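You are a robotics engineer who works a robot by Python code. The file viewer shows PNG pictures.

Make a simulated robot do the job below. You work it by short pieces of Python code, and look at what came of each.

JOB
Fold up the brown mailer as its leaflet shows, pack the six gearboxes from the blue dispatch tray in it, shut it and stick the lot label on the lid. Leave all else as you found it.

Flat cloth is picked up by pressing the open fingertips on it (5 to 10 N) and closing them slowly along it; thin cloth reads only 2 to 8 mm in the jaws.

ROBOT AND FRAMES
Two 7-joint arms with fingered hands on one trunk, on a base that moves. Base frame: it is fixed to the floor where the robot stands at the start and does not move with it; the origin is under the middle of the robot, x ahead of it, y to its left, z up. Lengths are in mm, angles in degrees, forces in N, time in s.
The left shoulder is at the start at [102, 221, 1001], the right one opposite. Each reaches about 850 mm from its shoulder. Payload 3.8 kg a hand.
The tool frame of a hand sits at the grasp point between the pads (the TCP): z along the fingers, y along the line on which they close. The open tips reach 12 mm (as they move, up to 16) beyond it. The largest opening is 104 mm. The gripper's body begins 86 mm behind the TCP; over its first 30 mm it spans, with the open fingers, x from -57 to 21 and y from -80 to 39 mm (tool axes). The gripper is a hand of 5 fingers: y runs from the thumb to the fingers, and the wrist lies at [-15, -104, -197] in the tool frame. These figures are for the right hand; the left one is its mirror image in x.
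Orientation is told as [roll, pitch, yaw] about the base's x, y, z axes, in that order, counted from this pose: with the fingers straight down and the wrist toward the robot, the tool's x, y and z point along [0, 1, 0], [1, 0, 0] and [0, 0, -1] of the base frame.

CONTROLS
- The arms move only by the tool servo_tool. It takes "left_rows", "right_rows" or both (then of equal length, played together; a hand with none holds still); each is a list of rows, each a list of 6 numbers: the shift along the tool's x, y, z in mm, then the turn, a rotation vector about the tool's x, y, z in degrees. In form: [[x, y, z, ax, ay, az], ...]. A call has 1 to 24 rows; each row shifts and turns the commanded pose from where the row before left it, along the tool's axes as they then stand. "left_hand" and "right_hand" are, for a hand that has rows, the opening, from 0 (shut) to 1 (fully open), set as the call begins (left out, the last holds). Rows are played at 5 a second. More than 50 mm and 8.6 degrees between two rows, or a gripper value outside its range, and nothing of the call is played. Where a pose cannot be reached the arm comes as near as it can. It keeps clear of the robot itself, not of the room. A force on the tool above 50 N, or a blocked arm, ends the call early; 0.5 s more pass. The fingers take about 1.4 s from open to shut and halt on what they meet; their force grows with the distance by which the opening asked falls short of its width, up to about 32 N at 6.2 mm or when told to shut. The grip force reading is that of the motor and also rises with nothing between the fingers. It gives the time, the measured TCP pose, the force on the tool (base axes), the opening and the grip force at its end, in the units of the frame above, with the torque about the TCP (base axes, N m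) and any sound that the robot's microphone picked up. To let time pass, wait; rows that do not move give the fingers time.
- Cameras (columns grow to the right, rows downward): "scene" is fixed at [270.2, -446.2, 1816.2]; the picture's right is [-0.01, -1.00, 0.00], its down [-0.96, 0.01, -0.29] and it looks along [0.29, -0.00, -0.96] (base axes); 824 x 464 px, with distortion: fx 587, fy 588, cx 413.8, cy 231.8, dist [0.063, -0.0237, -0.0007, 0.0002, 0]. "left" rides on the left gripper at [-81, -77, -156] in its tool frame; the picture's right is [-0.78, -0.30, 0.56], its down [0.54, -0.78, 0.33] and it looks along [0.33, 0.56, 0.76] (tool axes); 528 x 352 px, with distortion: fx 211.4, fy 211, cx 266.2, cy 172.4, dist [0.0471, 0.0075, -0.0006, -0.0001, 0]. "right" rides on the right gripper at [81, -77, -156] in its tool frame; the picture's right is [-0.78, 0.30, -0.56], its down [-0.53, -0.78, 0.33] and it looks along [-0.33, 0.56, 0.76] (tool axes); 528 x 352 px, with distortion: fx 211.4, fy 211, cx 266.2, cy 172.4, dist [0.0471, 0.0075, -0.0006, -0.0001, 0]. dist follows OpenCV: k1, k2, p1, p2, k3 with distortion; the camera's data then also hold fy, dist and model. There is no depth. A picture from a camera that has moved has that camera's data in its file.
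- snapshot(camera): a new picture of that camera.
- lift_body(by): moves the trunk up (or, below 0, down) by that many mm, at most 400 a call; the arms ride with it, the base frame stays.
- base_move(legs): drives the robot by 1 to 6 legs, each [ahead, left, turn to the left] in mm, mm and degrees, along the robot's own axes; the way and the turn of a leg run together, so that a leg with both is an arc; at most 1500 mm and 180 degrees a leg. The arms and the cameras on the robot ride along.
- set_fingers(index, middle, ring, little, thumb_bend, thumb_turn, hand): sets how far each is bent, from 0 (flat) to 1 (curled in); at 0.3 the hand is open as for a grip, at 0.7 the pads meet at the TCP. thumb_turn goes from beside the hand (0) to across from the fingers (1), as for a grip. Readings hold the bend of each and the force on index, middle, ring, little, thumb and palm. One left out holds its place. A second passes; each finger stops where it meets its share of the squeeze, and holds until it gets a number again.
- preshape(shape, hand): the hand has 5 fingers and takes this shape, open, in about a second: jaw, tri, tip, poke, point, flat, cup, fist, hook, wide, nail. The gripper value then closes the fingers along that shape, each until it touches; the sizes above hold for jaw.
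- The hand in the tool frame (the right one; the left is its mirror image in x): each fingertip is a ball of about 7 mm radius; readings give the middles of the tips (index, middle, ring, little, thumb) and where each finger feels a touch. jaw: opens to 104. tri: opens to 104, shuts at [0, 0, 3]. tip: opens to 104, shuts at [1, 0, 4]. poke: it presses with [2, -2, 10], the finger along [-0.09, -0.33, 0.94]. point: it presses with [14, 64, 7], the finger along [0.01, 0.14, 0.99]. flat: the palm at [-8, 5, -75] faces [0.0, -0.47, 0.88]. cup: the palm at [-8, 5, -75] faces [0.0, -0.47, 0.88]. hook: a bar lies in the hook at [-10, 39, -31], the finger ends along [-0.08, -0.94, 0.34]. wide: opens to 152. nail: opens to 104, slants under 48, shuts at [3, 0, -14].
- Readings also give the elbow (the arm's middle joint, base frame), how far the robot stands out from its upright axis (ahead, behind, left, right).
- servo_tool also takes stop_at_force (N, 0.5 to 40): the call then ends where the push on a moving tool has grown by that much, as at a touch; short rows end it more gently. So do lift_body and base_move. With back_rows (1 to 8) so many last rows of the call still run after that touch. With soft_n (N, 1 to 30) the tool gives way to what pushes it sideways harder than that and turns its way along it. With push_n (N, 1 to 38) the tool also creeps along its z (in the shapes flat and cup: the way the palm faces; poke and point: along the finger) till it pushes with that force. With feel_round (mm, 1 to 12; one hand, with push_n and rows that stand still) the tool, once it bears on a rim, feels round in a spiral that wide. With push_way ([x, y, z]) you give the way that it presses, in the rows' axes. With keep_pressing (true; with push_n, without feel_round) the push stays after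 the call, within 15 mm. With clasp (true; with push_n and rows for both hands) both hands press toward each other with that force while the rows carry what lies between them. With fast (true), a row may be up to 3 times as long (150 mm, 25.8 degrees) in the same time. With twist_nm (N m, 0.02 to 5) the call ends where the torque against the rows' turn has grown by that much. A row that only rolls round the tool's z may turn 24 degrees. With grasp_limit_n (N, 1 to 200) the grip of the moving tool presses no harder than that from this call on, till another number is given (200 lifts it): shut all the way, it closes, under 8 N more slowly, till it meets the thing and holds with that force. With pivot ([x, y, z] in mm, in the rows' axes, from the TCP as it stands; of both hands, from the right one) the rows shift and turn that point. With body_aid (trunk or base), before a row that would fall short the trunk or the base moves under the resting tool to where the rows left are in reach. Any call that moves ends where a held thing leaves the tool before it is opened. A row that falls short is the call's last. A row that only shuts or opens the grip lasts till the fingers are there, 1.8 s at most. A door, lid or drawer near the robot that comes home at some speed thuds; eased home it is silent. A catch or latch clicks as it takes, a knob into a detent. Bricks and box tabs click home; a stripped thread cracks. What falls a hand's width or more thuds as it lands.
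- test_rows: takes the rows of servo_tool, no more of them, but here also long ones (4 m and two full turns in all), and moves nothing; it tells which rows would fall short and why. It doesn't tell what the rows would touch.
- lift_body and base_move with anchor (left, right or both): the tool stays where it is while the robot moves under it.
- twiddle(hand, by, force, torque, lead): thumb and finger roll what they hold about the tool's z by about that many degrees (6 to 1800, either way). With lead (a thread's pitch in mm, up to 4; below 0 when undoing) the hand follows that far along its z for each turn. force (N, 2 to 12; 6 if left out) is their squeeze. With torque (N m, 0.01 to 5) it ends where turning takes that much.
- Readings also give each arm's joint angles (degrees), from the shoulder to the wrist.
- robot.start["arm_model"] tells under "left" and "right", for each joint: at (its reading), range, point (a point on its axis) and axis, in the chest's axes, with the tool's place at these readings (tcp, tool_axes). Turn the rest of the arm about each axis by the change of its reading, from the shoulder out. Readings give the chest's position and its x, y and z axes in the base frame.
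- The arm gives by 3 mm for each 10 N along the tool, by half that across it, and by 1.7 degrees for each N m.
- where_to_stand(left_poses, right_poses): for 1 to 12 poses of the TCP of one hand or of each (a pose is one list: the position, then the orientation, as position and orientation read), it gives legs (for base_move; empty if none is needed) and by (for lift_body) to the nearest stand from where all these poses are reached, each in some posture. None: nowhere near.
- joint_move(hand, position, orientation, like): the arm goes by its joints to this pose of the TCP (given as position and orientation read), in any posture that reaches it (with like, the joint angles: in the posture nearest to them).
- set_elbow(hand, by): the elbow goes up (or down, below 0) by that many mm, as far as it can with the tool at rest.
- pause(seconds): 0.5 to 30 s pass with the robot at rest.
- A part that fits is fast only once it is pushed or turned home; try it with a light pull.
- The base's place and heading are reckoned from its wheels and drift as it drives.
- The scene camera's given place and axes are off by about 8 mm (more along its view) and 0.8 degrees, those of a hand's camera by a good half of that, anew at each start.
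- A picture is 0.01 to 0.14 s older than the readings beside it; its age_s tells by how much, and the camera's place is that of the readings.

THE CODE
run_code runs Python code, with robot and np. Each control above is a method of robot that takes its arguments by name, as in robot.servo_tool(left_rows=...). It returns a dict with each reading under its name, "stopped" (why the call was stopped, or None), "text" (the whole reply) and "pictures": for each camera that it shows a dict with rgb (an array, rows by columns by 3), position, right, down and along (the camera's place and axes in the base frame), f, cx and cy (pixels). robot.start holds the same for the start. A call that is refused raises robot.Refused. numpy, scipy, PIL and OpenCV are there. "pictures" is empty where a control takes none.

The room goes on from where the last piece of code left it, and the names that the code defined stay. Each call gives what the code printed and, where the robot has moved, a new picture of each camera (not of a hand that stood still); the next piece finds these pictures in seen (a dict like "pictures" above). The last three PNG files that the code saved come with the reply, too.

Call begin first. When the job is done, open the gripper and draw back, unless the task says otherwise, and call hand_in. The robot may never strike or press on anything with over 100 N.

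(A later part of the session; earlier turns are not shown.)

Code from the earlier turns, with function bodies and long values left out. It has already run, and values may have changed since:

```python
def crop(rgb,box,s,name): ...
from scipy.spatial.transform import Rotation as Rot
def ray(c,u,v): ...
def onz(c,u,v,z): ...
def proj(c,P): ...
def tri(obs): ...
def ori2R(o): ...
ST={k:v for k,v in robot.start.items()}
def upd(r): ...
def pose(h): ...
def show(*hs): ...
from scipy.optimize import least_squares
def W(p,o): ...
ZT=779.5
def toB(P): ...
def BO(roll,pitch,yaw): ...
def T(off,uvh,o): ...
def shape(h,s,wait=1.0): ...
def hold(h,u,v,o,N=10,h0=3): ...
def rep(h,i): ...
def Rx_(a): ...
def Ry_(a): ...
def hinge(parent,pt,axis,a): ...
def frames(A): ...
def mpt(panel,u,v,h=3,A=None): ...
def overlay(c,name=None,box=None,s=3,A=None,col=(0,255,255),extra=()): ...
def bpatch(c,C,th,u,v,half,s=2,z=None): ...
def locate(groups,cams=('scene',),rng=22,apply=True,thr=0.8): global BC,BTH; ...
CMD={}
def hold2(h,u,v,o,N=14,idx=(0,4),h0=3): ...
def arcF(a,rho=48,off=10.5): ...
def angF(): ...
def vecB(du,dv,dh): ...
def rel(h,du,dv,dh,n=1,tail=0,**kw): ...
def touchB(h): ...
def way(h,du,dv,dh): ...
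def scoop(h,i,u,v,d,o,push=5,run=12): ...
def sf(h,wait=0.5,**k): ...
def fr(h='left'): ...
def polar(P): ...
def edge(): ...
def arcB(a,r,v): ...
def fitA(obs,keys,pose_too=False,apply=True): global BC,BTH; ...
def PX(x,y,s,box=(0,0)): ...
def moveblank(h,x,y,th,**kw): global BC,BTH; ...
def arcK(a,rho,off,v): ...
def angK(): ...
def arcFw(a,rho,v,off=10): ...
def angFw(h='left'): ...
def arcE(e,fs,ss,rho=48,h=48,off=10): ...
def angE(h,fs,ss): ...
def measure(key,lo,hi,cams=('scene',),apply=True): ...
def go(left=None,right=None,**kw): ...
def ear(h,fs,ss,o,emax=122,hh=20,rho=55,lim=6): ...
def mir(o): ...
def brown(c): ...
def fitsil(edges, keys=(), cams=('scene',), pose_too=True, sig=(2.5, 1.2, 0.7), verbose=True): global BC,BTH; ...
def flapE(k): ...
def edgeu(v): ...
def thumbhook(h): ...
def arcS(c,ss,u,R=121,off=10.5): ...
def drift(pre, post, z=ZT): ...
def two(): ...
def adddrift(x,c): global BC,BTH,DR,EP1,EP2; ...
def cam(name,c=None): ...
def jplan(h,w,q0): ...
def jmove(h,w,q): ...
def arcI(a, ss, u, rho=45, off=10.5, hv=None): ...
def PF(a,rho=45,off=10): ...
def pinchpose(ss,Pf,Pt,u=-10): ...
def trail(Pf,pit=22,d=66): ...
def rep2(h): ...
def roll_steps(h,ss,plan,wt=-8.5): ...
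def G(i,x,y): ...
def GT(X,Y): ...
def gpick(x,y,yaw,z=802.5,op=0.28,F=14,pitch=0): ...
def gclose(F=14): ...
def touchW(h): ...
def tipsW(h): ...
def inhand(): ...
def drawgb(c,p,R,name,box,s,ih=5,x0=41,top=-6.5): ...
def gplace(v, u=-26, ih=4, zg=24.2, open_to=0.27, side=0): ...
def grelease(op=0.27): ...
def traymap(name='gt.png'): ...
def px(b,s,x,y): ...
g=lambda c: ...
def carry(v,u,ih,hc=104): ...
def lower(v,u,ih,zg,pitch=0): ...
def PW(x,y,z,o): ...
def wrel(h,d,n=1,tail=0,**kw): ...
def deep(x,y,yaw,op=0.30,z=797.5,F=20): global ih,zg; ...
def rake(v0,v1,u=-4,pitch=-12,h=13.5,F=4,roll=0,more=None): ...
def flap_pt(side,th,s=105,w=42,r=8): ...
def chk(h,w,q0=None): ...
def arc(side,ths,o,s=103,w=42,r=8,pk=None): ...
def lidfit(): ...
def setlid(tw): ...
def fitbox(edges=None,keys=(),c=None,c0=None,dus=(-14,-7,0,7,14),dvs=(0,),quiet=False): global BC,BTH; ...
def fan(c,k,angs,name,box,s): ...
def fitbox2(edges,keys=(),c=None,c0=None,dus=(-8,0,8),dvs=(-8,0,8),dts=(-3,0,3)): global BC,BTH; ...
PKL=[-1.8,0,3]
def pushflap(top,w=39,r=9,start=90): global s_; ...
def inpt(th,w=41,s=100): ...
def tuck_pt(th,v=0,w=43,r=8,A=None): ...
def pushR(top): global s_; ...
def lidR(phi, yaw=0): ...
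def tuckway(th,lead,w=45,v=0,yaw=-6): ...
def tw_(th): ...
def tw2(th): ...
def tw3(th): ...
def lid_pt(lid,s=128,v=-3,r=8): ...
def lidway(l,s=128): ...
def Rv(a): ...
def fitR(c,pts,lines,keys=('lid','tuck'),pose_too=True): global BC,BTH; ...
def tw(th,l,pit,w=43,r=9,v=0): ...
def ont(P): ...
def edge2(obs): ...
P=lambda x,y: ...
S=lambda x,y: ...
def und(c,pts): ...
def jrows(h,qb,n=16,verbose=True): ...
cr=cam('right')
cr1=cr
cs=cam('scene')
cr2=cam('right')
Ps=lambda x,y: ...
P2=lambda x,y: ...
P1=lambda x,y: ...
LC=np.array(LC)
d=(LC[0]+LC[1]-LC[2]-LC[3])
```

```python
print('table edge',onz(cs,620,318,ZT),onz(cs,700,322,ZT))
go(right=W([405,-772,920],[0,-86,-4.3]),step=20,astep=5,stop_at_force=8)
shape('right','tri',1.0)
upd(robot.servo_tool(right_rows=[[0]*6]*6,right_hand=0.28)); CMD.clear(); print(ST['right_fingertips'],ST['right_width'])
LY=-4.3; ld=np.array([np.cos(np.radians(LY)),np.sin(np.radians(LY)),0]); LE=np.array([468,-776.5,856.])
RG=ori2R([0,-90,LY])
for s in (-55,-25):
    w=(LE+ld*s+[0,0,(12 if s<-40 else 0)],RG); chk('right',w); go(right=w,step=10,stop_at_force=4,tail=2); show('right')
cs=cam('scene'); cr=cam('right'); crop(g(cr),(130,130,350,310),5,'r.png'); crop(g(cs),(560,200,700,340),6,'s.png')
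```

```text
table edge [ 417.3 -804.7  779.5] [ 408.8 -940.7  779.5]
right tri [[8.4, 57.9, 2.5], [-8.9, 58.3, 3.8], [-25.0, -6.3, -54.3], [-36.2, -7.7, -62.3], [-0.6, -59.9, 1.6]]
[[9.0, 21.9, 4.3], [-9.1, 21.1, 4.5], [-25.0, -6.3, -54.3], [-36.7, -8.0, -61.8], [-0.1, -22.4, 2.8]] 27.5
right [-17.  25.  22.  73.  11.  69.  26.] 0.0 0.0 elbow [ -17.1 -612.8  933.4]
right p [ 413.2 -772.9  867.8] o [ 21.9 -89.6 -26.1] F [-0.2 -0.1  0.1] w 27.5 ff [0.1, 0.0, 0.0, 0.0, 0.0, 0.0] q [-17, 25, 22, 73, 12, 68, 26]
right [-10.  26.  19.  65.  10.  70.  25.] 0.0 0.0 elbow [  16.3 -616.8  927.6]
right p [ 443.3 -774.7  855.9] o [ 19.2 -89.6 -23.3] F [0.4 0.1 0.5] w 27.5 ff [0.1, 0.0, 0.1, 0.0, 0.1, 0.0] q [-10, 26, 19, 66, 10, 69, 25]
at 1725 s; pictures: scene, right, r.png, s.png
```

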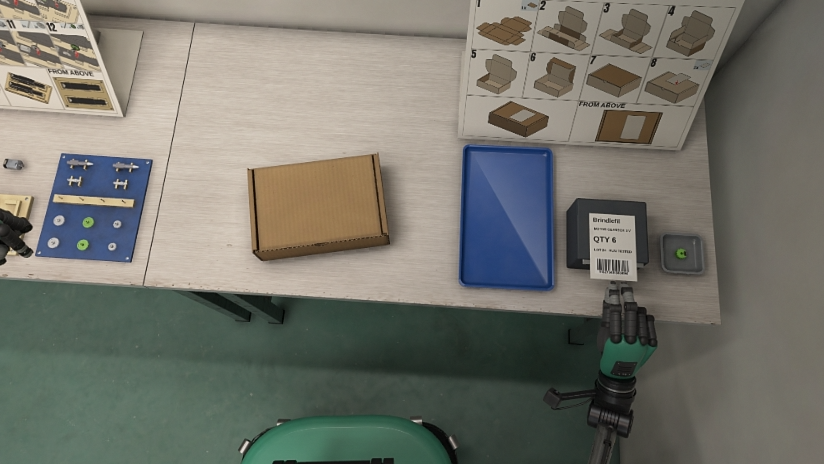

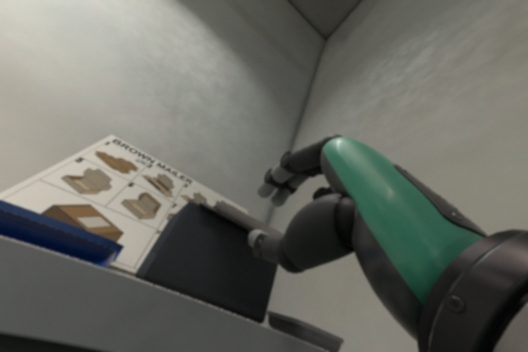

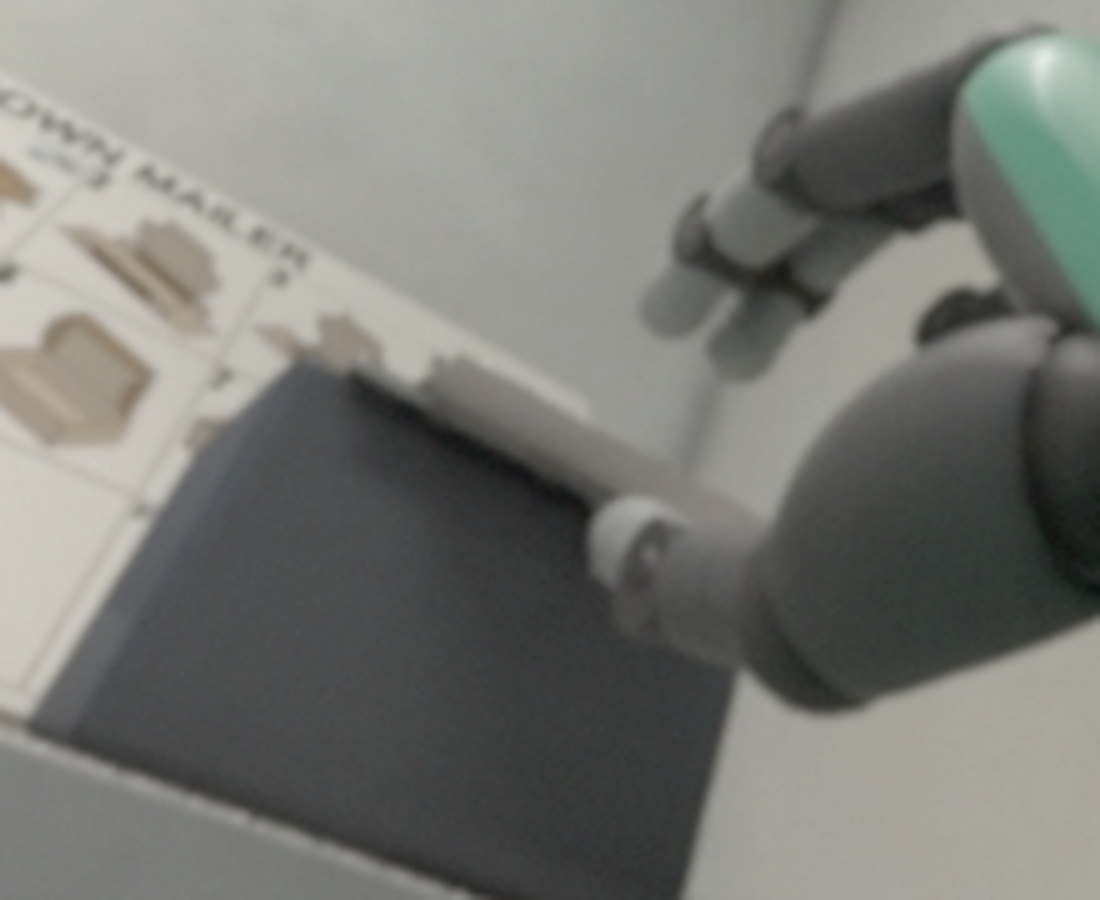

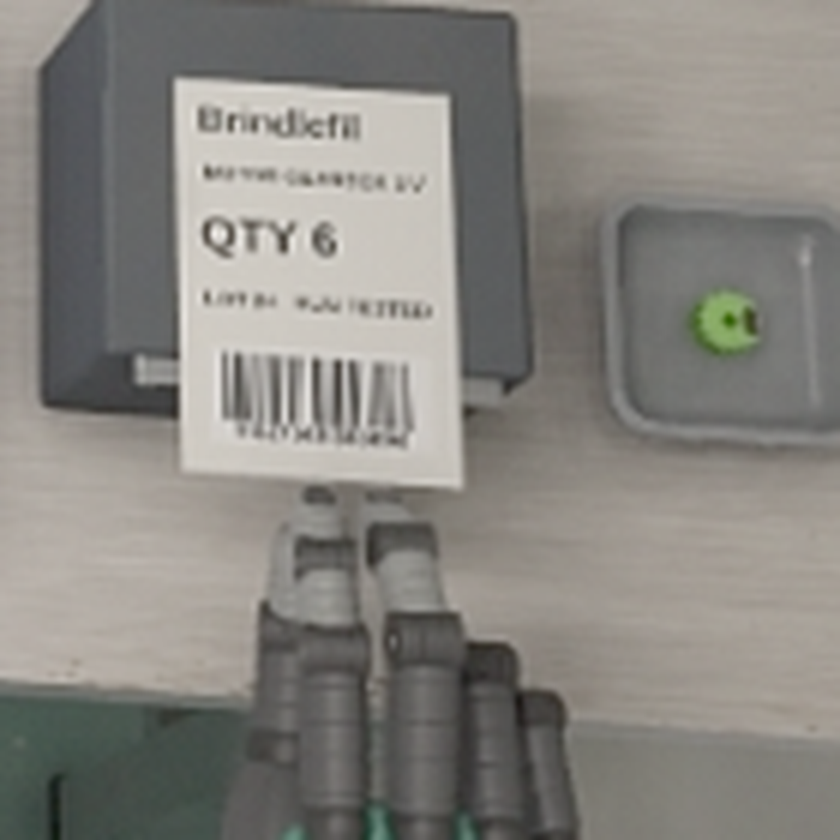

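```python
P3=lambda x,y: px((130,130),5,x,y)
print('near L',tri([(cr,*P3(438,357)),(cr2,*P2(350,548))]))
print('disp top L',tri([(cr,*P3(301,360)),(cr2,*P2(308,445)),(cr1,*P1(168,170))]))
print('bar L',tri([(cr,*P3(362,368)),(cr2,*P2(330,478))]))
tw_=tipsW('right'); print(tw_); print((proj(cs,tw_[[0,1,4]])-[560,200]+.5)*6)
print((proj(cr,tw_[[0,1,4]])-[130,130]+.5)*5)
for x,y in ((500,384),(600,428),(740,505)):
    o_,d_=ray(cr,*P3(x,y)); 
    # intersect with vertical plane of the near edge
    t=((LE-o_)@ld)/(d_@ld); print(o_+d_*t)
```

```text
near L (array([ 470.3, -736.4,  856.4]), [0.9, 0.9])
disp top L (array([ 503. , -720.4,  854.6]), [0.5, 1.0, 1.4])
bar L (array([ 492. , -729. ,  855.5]), [0.6, 0.6])
[[ 448.4 -766.1  877.8]
 [ 447.3 -784.2  876.9]
 [ 387.3 -795.7  849.9]
 [ 379.  -806.9  848.2]
 [ 445.9 -774.9  833.5]]
[[325.  545.2]
 [392.6 548.9]
 [307.1 582.6]]
[[669.2 319.8]
 [739.7 369.8]
 [636.8 563.3]]
[ 470.1 -748.6  858.2]
[ 468.4 -770.9  860.5]
[ 465.7 -806.7  861.3]
at 1725 s; pictures: none, as the robot has not moved
```

```python
LE=np.array([466,-776,857.])
go(right=(LE+ld*7,RG),step=5,stop_at_force=3,tail=2); show('right'); print(ST['stopped'])
cr=cam('right'); crop(g(cr),(170,140,330,290),6,'r0.png')
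for v in (0.16,0.08):
    upd(robot.servo_tool(right_rows=[[0]*6]*4,right_hand=v,grasp_limit_n=8)); print(v,ST['right_width'],ST['right_finger forces'],ST['right_force'],ST['right_fingertips'][:2],ST['right_fingertips'][4])
cs=cam('scene'); cr=cam('right'); crop(g(cr),(170,140,330,290),6,'r.png'); crop(g(cs),(560,200,700,340),6,'s.png')
```

```text
right p [ 471.9 -776.3  857.5] o [ 132.9  -89.8 -137. ] F [-0.2 -0.8  0.5] w 27.5 ff [0.0, 0.0, 0.1, 0.0, 0.0, 0.0] q [-4, 26, 17, 60, 10, 69, 25]
None
0.16 15.2 [0.0, 0.0, 0.1, 0.0, 0.0, 0.0] [0.0, -0.2, 0.5] [[8.7, 14.3, 3.9], [-8.3, 15.4, 4.1]] [-0.5, -16.3, 2.9]
0.08 7.6 [0.0, 0.0, 0.1, 0.0, 0.0, 0.0] [0.7, 0.1, -0.3] [[8.9, 11.1, 4.0], [-9.0, 11.5, 4.9]] [0.2, -12.0, 3.4]
at 1730 s; pictures: scene, right, r0.png, r.png, s.png
```

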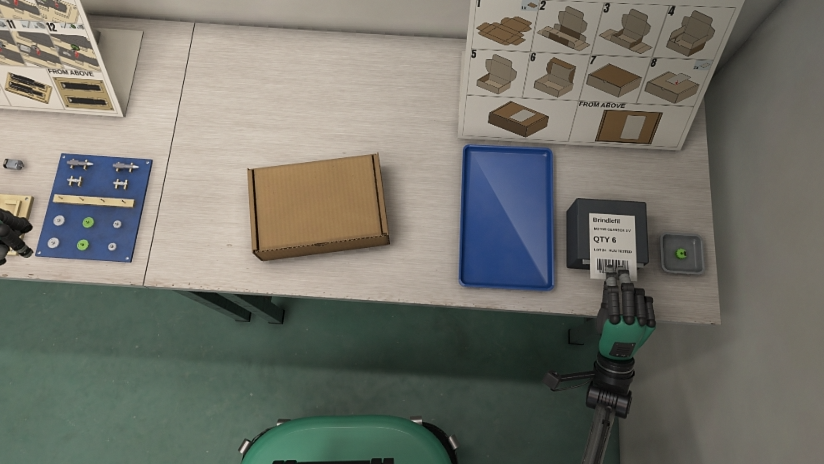

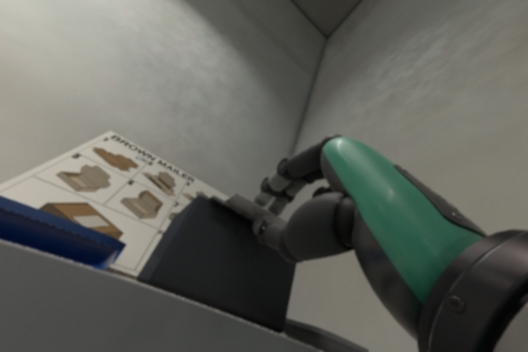

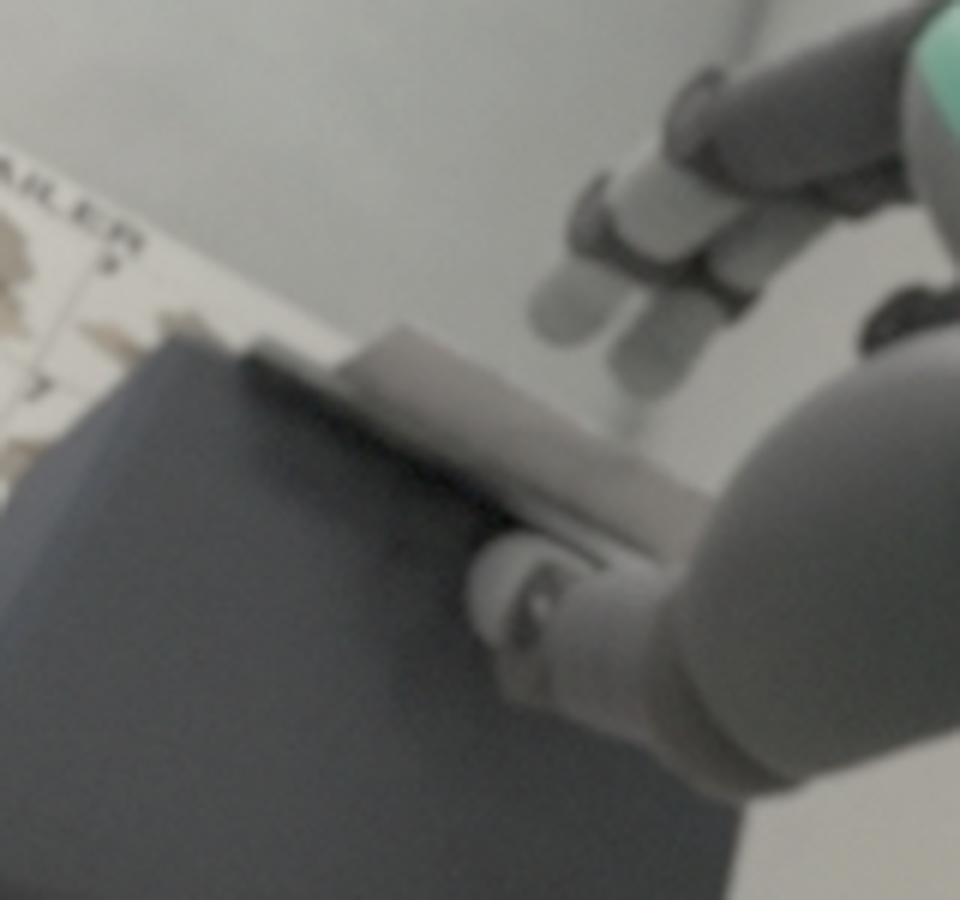

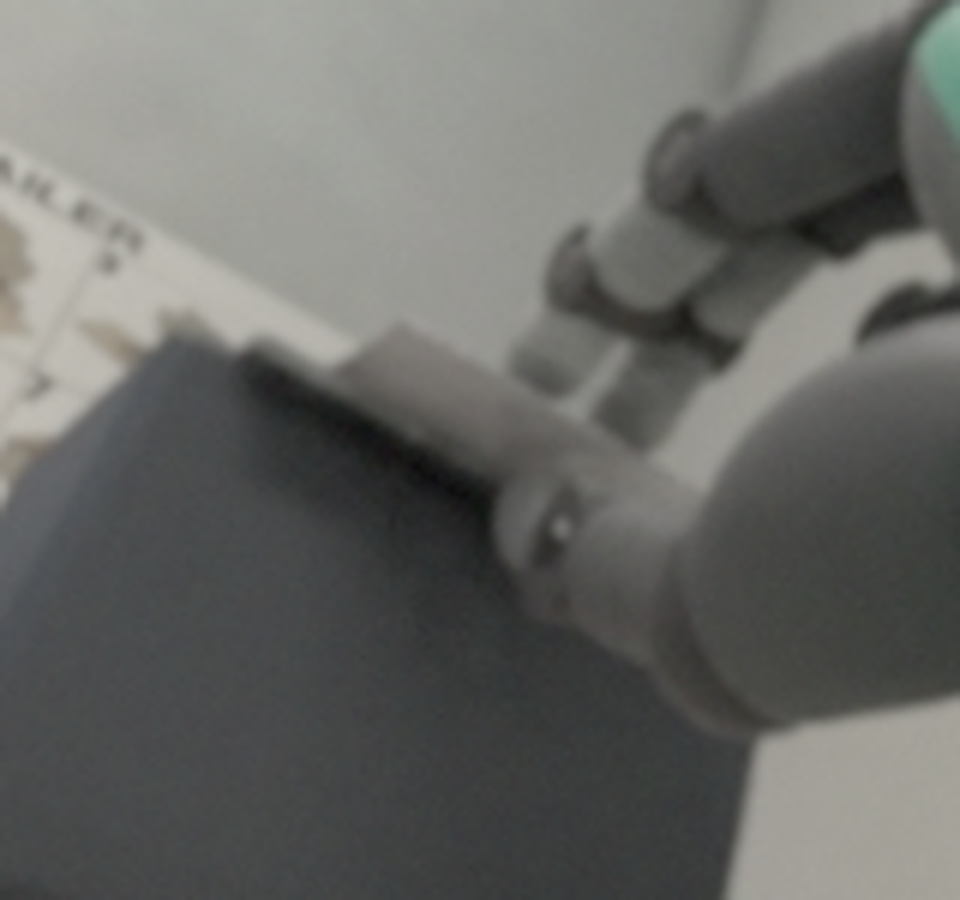

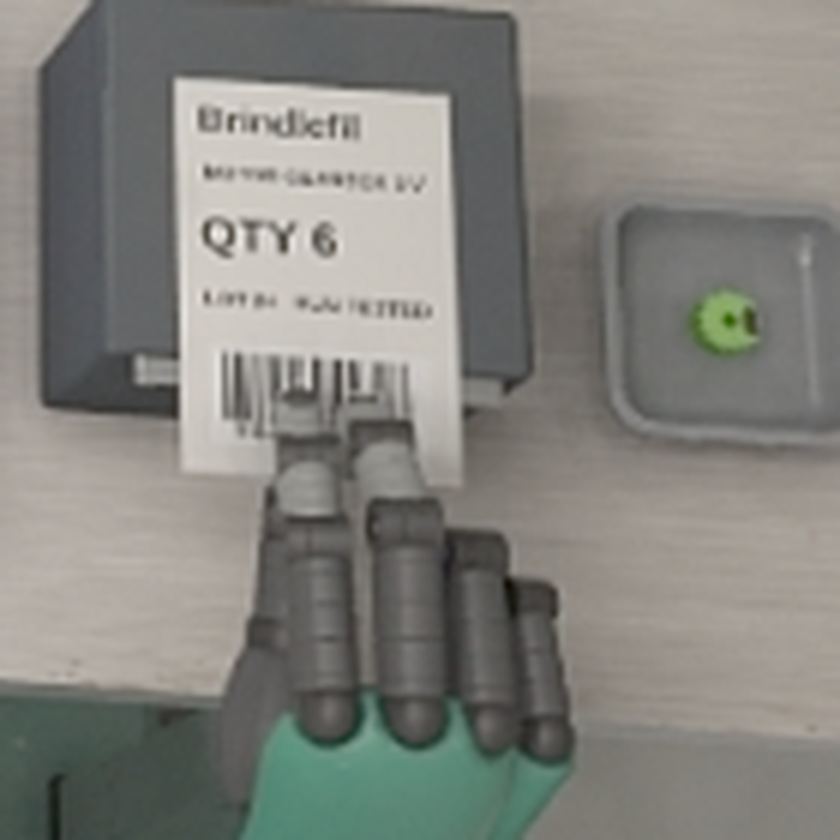

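```python
r=upd(robot.servo_tool(right_rows=[[0]*6]*8,right_hand=0.0,grasp_limit_n=8)); print(r['text'][:1500])
cs=cam('scene'); cr=cam('right'); crop(g(cr),(170,140,330,290),6,'r.png'); crop(g(cs),(560,200,700,340),6,'s.png')
```

```text
time_s: 1731.8
left_position: [495.9, 101.0, 1009.5]
left_orientation: [0.0, -4.9, -50.2]
left_force: [-0.3, 0.9, 0.5]
left_mean force: [0.12, 0.03, -0.07]
left_torque: [0.01, 0.01, -0.02]
left_width: 0.0
left_gripper_force: 0.1
left_shape: poke
left_bend: [0.71, 0.93, 0.95, 0.96, 1.0, 1.0]
left_finger forces: [0.0, 0.1, 0.0, 0.0, 0.1, 0.0]
left_fingertips: [[-3.0, 0.4, 2.4], [9.1, -3.4, -46.9], [24.4, -7.7, -55.1], [36.5, -9.3, -62.0], [-5.8, -2.4, -40.8]]
left_joint angles: [98.4, 87.9, -90.6, 100.9, 118.2, -59.4, -44.0]
left_elbow: [103.6, 251.2, 1186.4]
right_position: [471.7, -776.3, 857.4]
right_orientation: [124.4, -89.8, -128.6]
right_force: [-0.3, -0.4, -0.1]
right_mean force: [0.15, -0.01, 0.25]
right_torque: [0.02, 0.02, -0.01]
right_width: 0.0
right_gripper_force: 7.9
right_shape: tri
right_bend: [0.7, 0.7, 1.0, 1.0, 0.7, 1.0]
right_finger forces: [3.3, 3.5, 0.1, 0.1, 6.8, 0.0]
right_fingertips: [[8.1, 6.4, 4.0], [-9.3, 6.4, 4.3], [-24.6, -5.6, -64.1], [-36.6, -7.2, -70.0], [-0.1, -4.9, 3.5]]
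right_touch: [[7.7, 0.6, 4.0], [-9.1, 1.0, 3.0], -, -, [0.2, 0.2, 3.2]]
right_joint angles: [-3.5, 26.5, 16.8, 60.2, 9.6, 69.3, 25.2]
right_elbow: [41.2, -619.1, 926.8]
right joints allow a turn about the tool's z of: [90.0, -160.0]
trunk travel left (down, up): [-261.0, 196.0]
robot x, y, heading: [23.2, -263.2, -0.4]
stands out: [530.0, 368.0, 569.0, 568.0]
chest position: [22.4, -260.6, 1188.3]
chest axes: [[0.9948, -0.0083, -0.1017], [0.0084, 1.0, 0.0], [0.1017, -0.0008,
at 1732 s; pictures: scene, right, r.png, s.png
```

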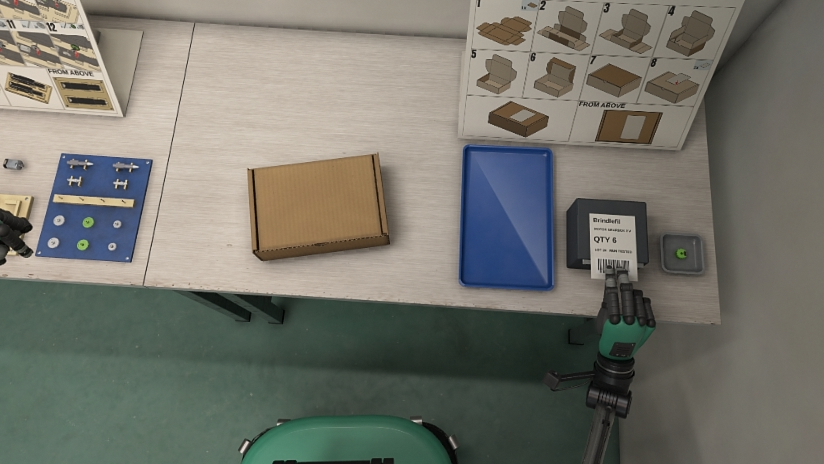

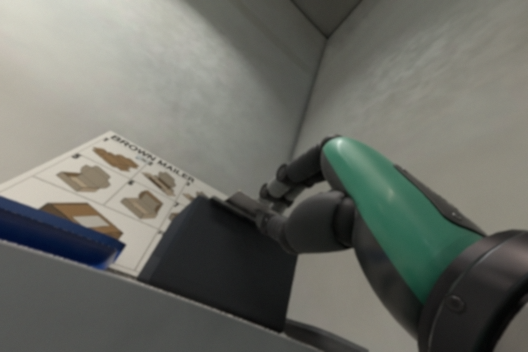

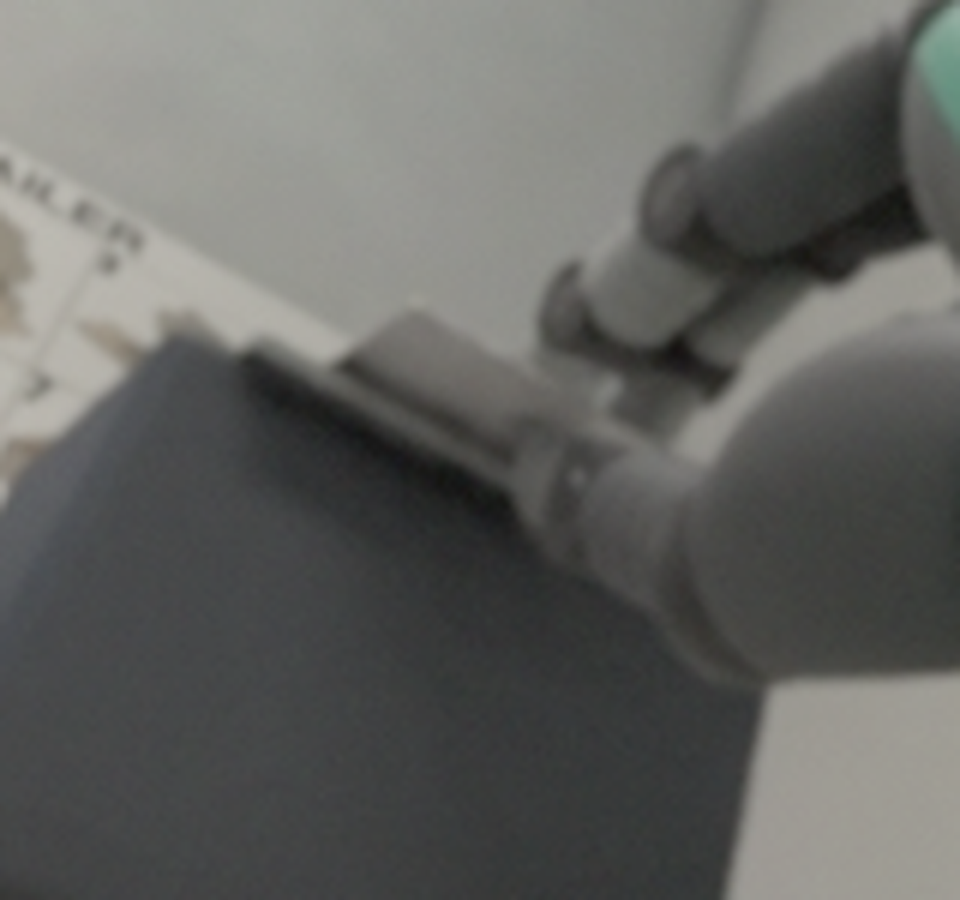

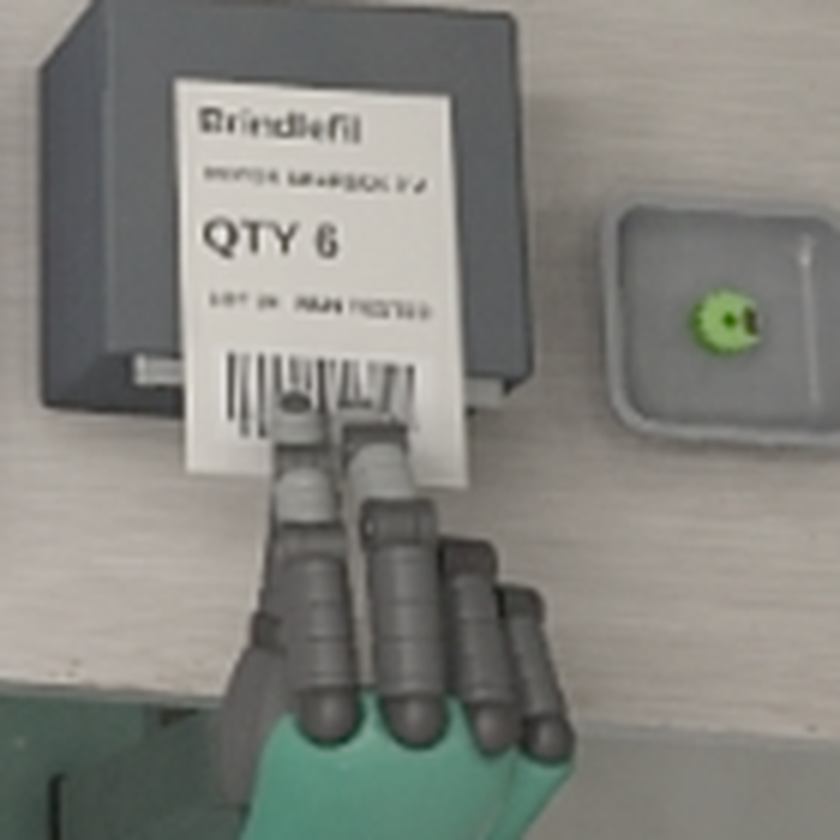

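```python
for dz in (5,10,15):
    wrel('right',[-dz*0.2,0,dz],n=3,tail=1,stop_at_force=4); print(ST['stopped'],ST['right_force'],ST['right_finger forces'],ST['right_position'])
    if ST['stopped']: break
cs=cam('scene'); cr=cam('right'); crop(g(cr),(140,140,330,320),5,'r.png'); crop(g(cs),(560,190,700,330),6,'s.png')
```

```text
None [0.1, -0.3, -0.1] [3.4, 3.5, 0.0, 0.0, 6.8, 0.0] [472.3, -775.7, 862.5]
None [0.3, 0.3, 0.3] [3.1, 3.5, 0.1, 0.0, 6.6, 0.0] [470.9, -776.1, 873.0]
None [0.1, -1.0, 0.0] [3.2, 3.3, 0.0, 0.0, 6.7, 0.0] [466.9, -775.6, 887.3]
at 1735 s; pictures: scene, right, r.png, s.png
```

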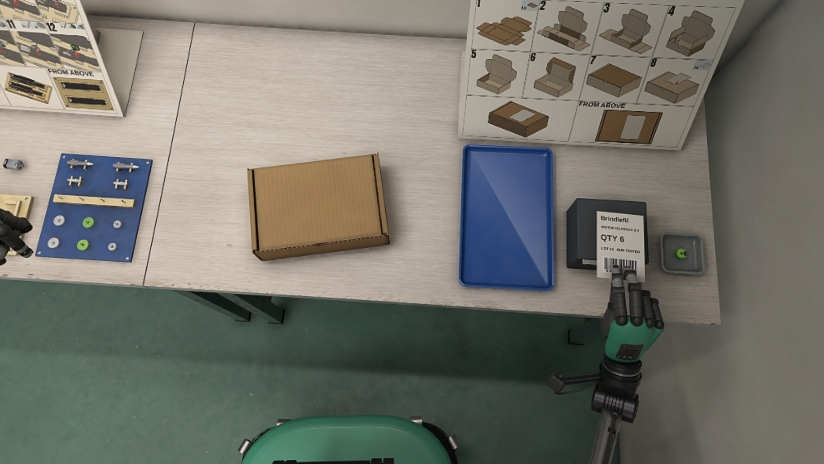

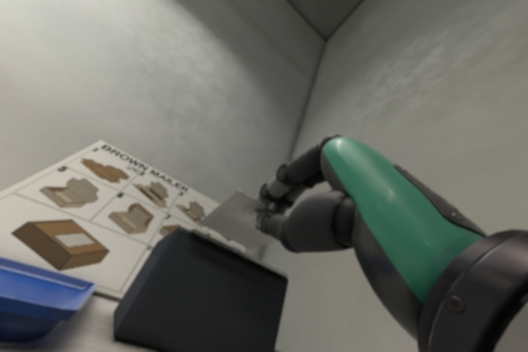

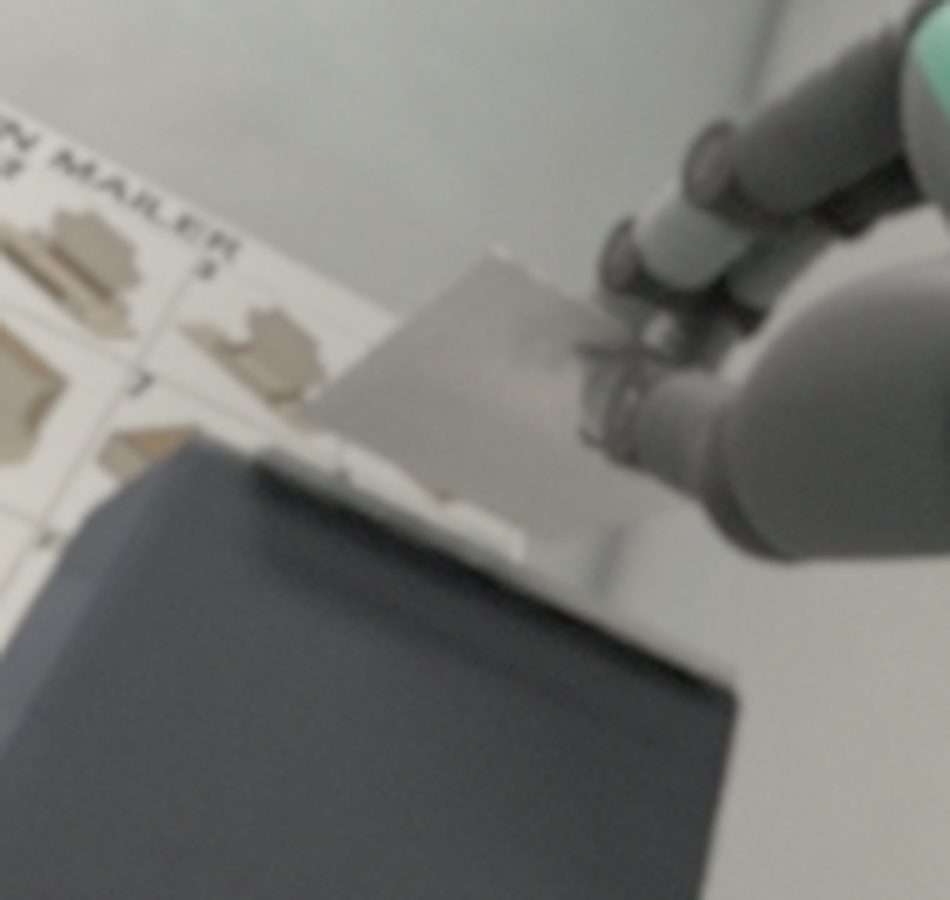

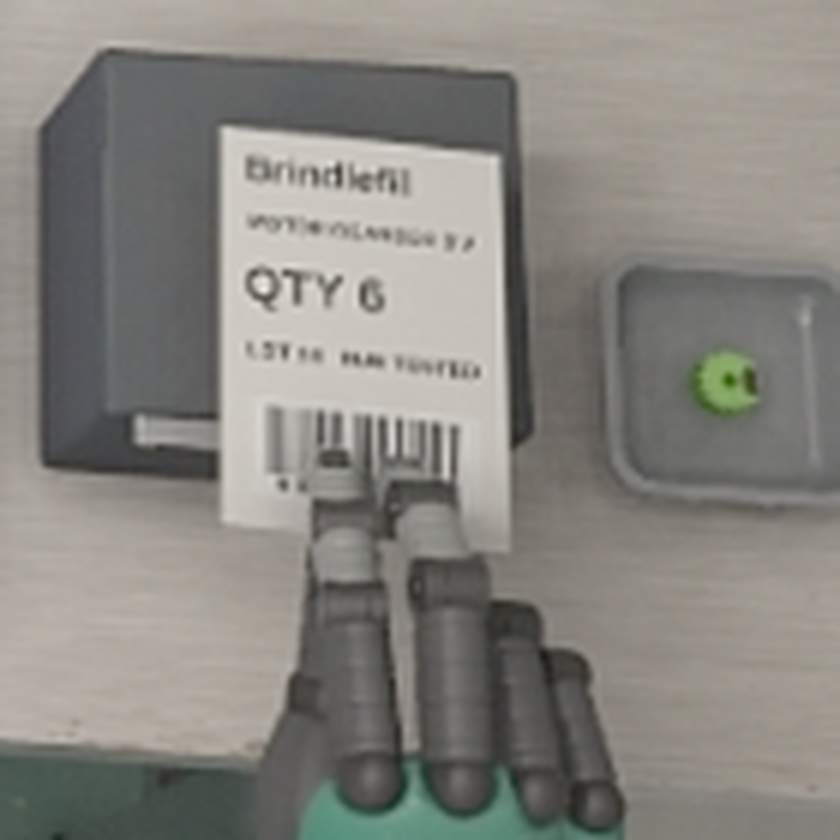

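```python
for w in (W([470,-740,955],[0,-88,-2]),W([520,-520,965],[0,-82,3]),W([570,-305,955],[0,-75,6.5])):
    chk('right',w); go(right=w,step=18,astep=3,tail=1); show('right'); print(ST['stopped'])
wl=T(PKL,(20,170,150),BO(0,-10,-70)); chk('left',wl); go(left=wl,step=25,tail=2); show('left')
cs=cam('scene'); cr=cam('right'); cl=cam('left'); crop(g(cr),(60,130,330,352),4,'r.png'); crop(g(cs),(230,130,420,280),5,'s.png'); crop(g(cl),(230,0,500,200),4,'l.png')
```

```text
right [-19.  26.  24.  93.  12.  48.  25.] 0.0 0.0 elbow [ -23.2 -619.9  939.2]
right p [ 468.8 -739.1  955.4] o [ -4.1 -88.1   2.3] F [ 0.2 -0.3 -0.1] w 0.0 ff [3.3, 3.4, 0.0, 0.1, 6.8, 0.0] q [-18, 26, 24, 93, 12, 49, 25]
None
right [-15.  10.   5. 113.   3.  27.   9.] 0.0 0.0 elbow [ -17.3 -533.4  906.1]
right p [ 518.6 -518.7  965.4] o [ -1.3 -81.7   4.4] F [ 0.8 -0.3 -0.7] w 0.0 ff [3.2, 2.9, 0.0, 0.1, 6.2, 0.1] q [-16, 10, 5, 113, 4, 27, 8]
None
right [ -6. -14. -14. 104.  -8.  17.  -9.] 0.0 0.0 elbow [  31.9 -404.7  902.8]
right p [ 567.  -304.4  955. ] o [ -0.9 -74.9   7.7] F [-1.   0.1 -0.7] w 0.0 ff [2.9, 3.3, 0.0, 0.1, 6.3, 0.0] q [6, 14, -35, 104, 70, 32, -66]
None
left [ 87.  49. -90.  77. 121. -47. -51.] 0.0 0.0 elbow [ 276.4  157.3 1153.2]
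left p [ 622.1 -103.   933.2] o [ -0.2 -10.2 -63.5] F [-0.1  0.5 -0.3] w 0.0 ff [0.1, 0.0, 0.0, 0.0, 0.1, 0.1] q [88, 49, -91, 77, 122, -47, -51]
at 1746 s; pictures: scene, right, left, r.png, s.png, l.png
```

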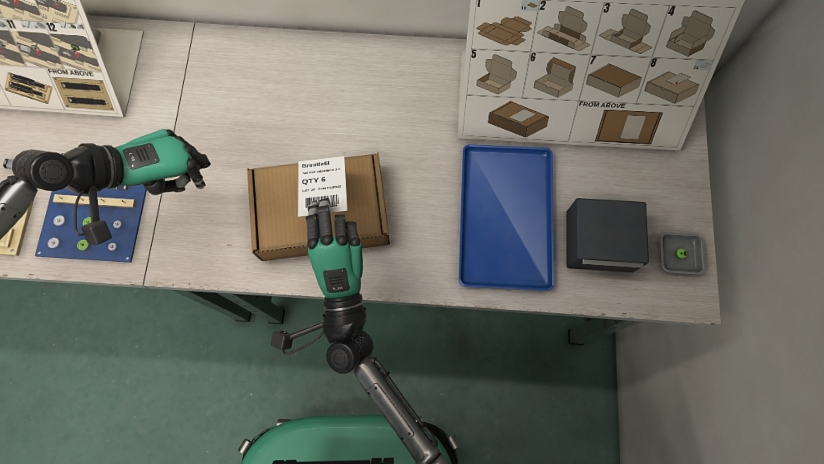

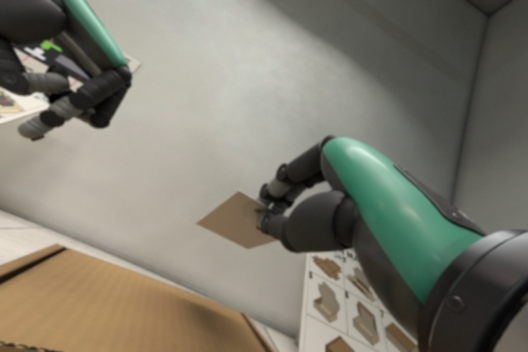

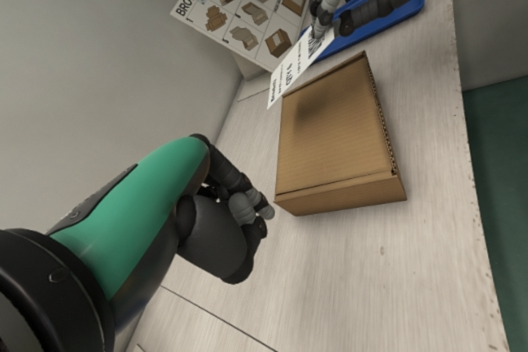

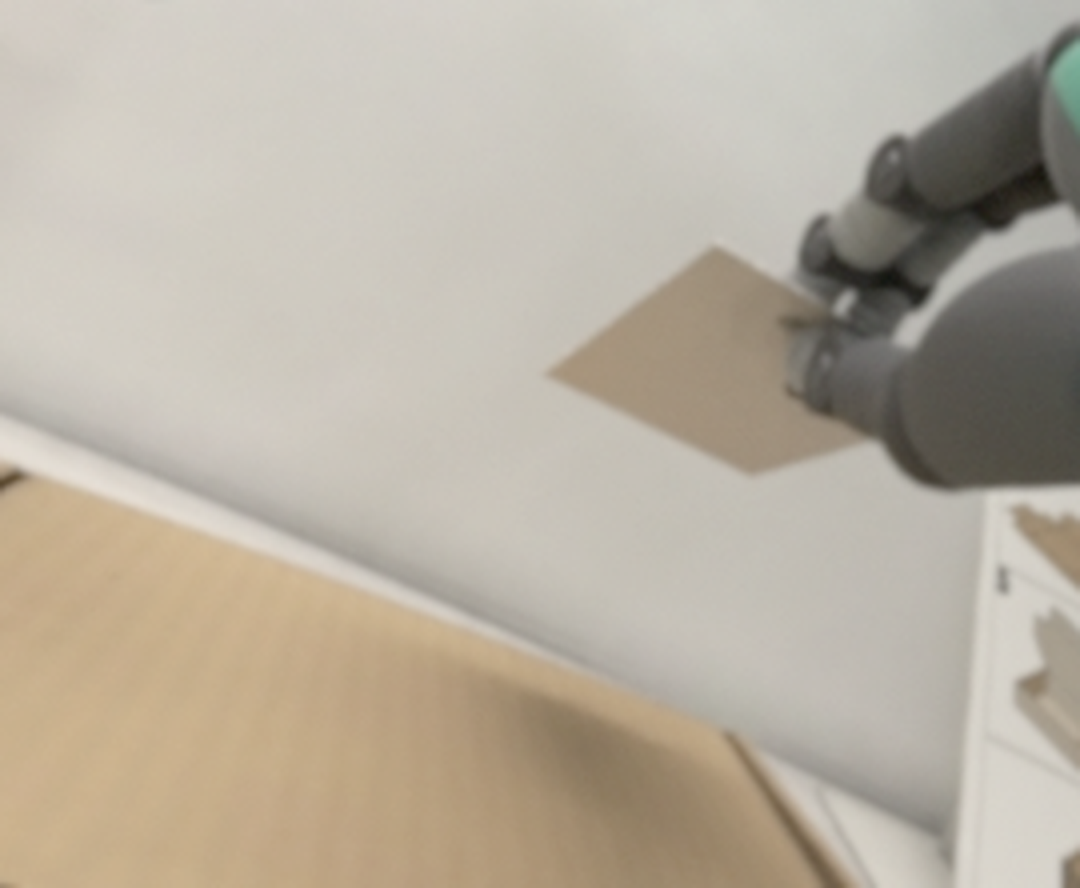

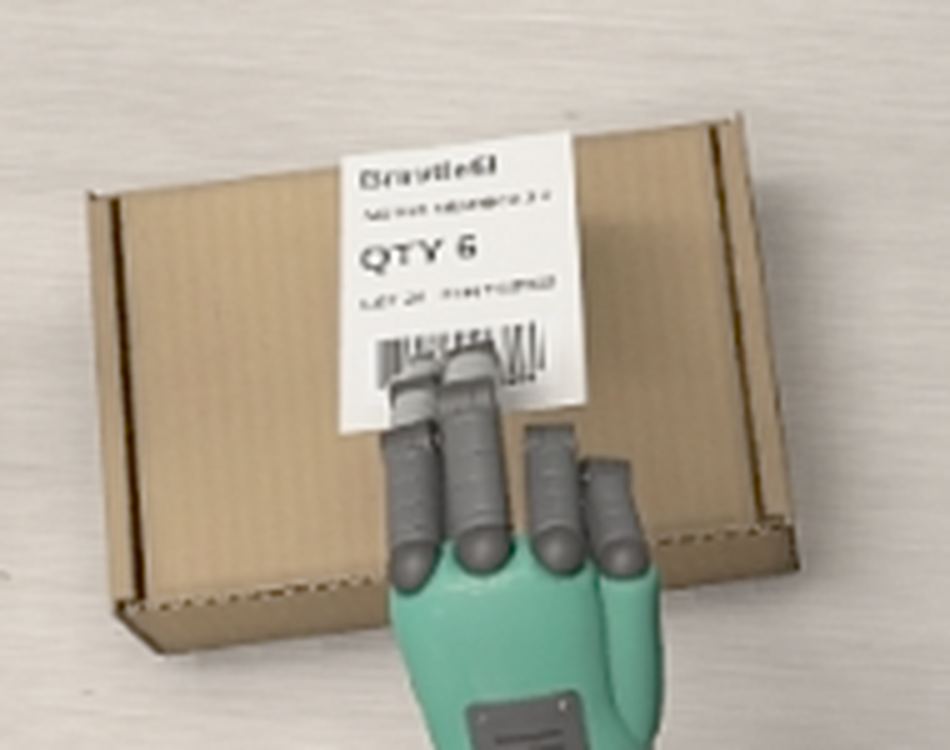

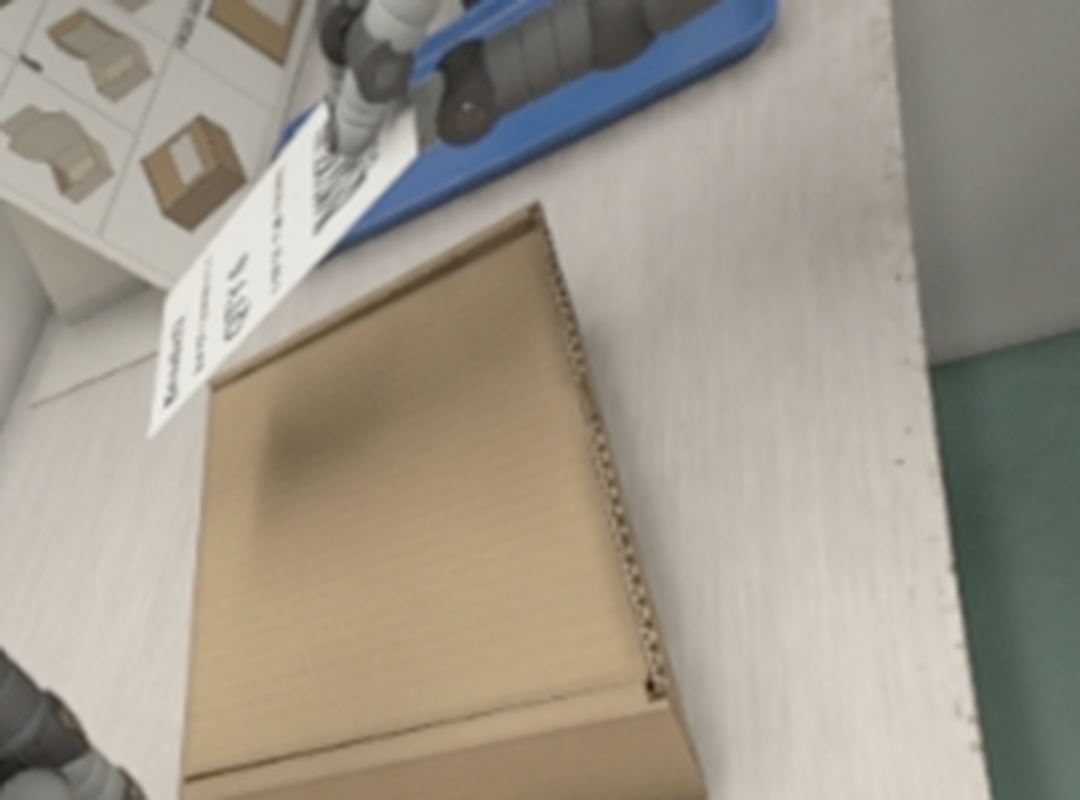

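```python
Pr=lambda x,y: px((60,130),4,x,y); Ps=lambda x,y: px((230,130),5,x,y); Pl=lambda x,y: px((230,0),4,x,y)
obs={'FL':[(cr,*Pr(543,374)),(cs,*Ps(341,157)),(cl,*Pl(149,438))],'FR':[(cr,*Pr(752,477)),(cs,*Ps(570,129)),(cl,*Pl(167,291))],'NL':[(cr,*Pr(715,243)),(cs,*Ps(340,435)),(cl,*Pl(419,153))]}
pT,RT=pose('right')
for k,v in obs.items():
    X,e=tri(v); print(k,X,e,'tool',RT.T@(X-pT),'box',toB(X),' r+l',tri([v[0],v[2]])[0],' r+s',tri(v[:2])[0])
LL,LW=114.,76.
def labpts(x):
    Rl=Rot.from_rotvec(np.radians(x[3:6])).as_matrix()
    return {k:x[:3]+Rl@np.array(p) for k,p in dict(FL=(LW/2,0,LL),FR=(-LW/2,0,LL),NL=(LW/2,0,0),NR=(-LW/2,0,0)).items()}
def f(x):
    Lp=labpts(x); r=[]
    for k,v in obs.items():
        r+=list((proj(cr,pT+RT@Lp[k])[0]-v[0][1:])*2); r+=list(proj(cs,pT+RT@Lp[k]+x[6:9])[0]-v[1][1:]); r+=list(proj(cl,pT+RT@Lp[k]+x[9:12])[0]-v[2][1:])
    r+=list(proj(cs,pT+RT@Lp['NR']+x[6:9])[0]-Ps(587,403)); r+=list(x[6:12]*0.15)
    Rl=Rot.from_rotvec(np.radians(x[3:6])).as_matrix(); r.append((Rl.T@(np.array([0,0.6,3.5])-x[:3]))[1]*2)
    return np.array(r)
s=least_squares(f,np.r_[0,0,-8,np.zeros(9)]); XL=s.x; print(XL,np.abs(s.fun).max(),labpts(XL))
# box corners
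for n,a,c,uv in (('back-left top',(90,192),None,None),):
    pass
print('box FL top',toB(tri([(cs,*Ps(116,607)),(cl,*Pl(668,700))])[0]),'box FR top',toB(tri([(cs,*Ps(790,523)),(cl,*Pl(538,203))])[0]))
overlay(cl,'l.png',box=(250,30,430,230),s=4,A={'lid':92.5,'tuck':90}); overlay(cr,'r.png',box=(0,220,300,352),s=3.5,A={'lid':92.5,'tuck':90}); overlay(cs,'s.png',box=(230,130,420,280),s=5,A={'lid':92.5,'tuck':90})
```

```text
FL [ 661.9 -257.9  924.1] [0.7, 2.2, 1.7] tool [ 34.8  -3.8 104.7] box [ 42.7  13.  144.6]  r+l [ 660.3 -258.4  923.7]  r+s [ 663.7 -257.5  923.9]
FR [ 668.7 -333.7  926.2] [1.6, 3.2, 2.8] tool [-41.3  -2.6 102. ] box [ 40.8 -63.1 146.7]  r+l [ 666.3 -333.9  925.7]  r+s [ 671.5 -333.2  925.1]
NL [ 554.4 -267.6  960.4] [0.2, 1.6, 1.5] tool [37.8  3.2 -9. ] box [-65.3  15.6 180.9]  r+l [ 552.9 -267.5  960. ]  r+s [ 555.9 -267.6  960.6]
[  0.4   1.7 -12.6   3.3  -1.7  -0.2   4.9   0.7   1.4   1.5  -1.8   0.1] 1.15458964254006 {'FL': array([ 35.1,  -4.9, 102.3]), 'FR': array([-40.8,  -4.5, 100.1]), 'NL': array([ 38.4,   1.5, -11.5]), 'NR': array([-37.5,   1.9, -13.7])}
box FL top [-79.2 114.6  72.1] box FR top [ -79.6 -116.1   70.5]
at 1746 s; pictures: l.png, r.png, s.png
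```

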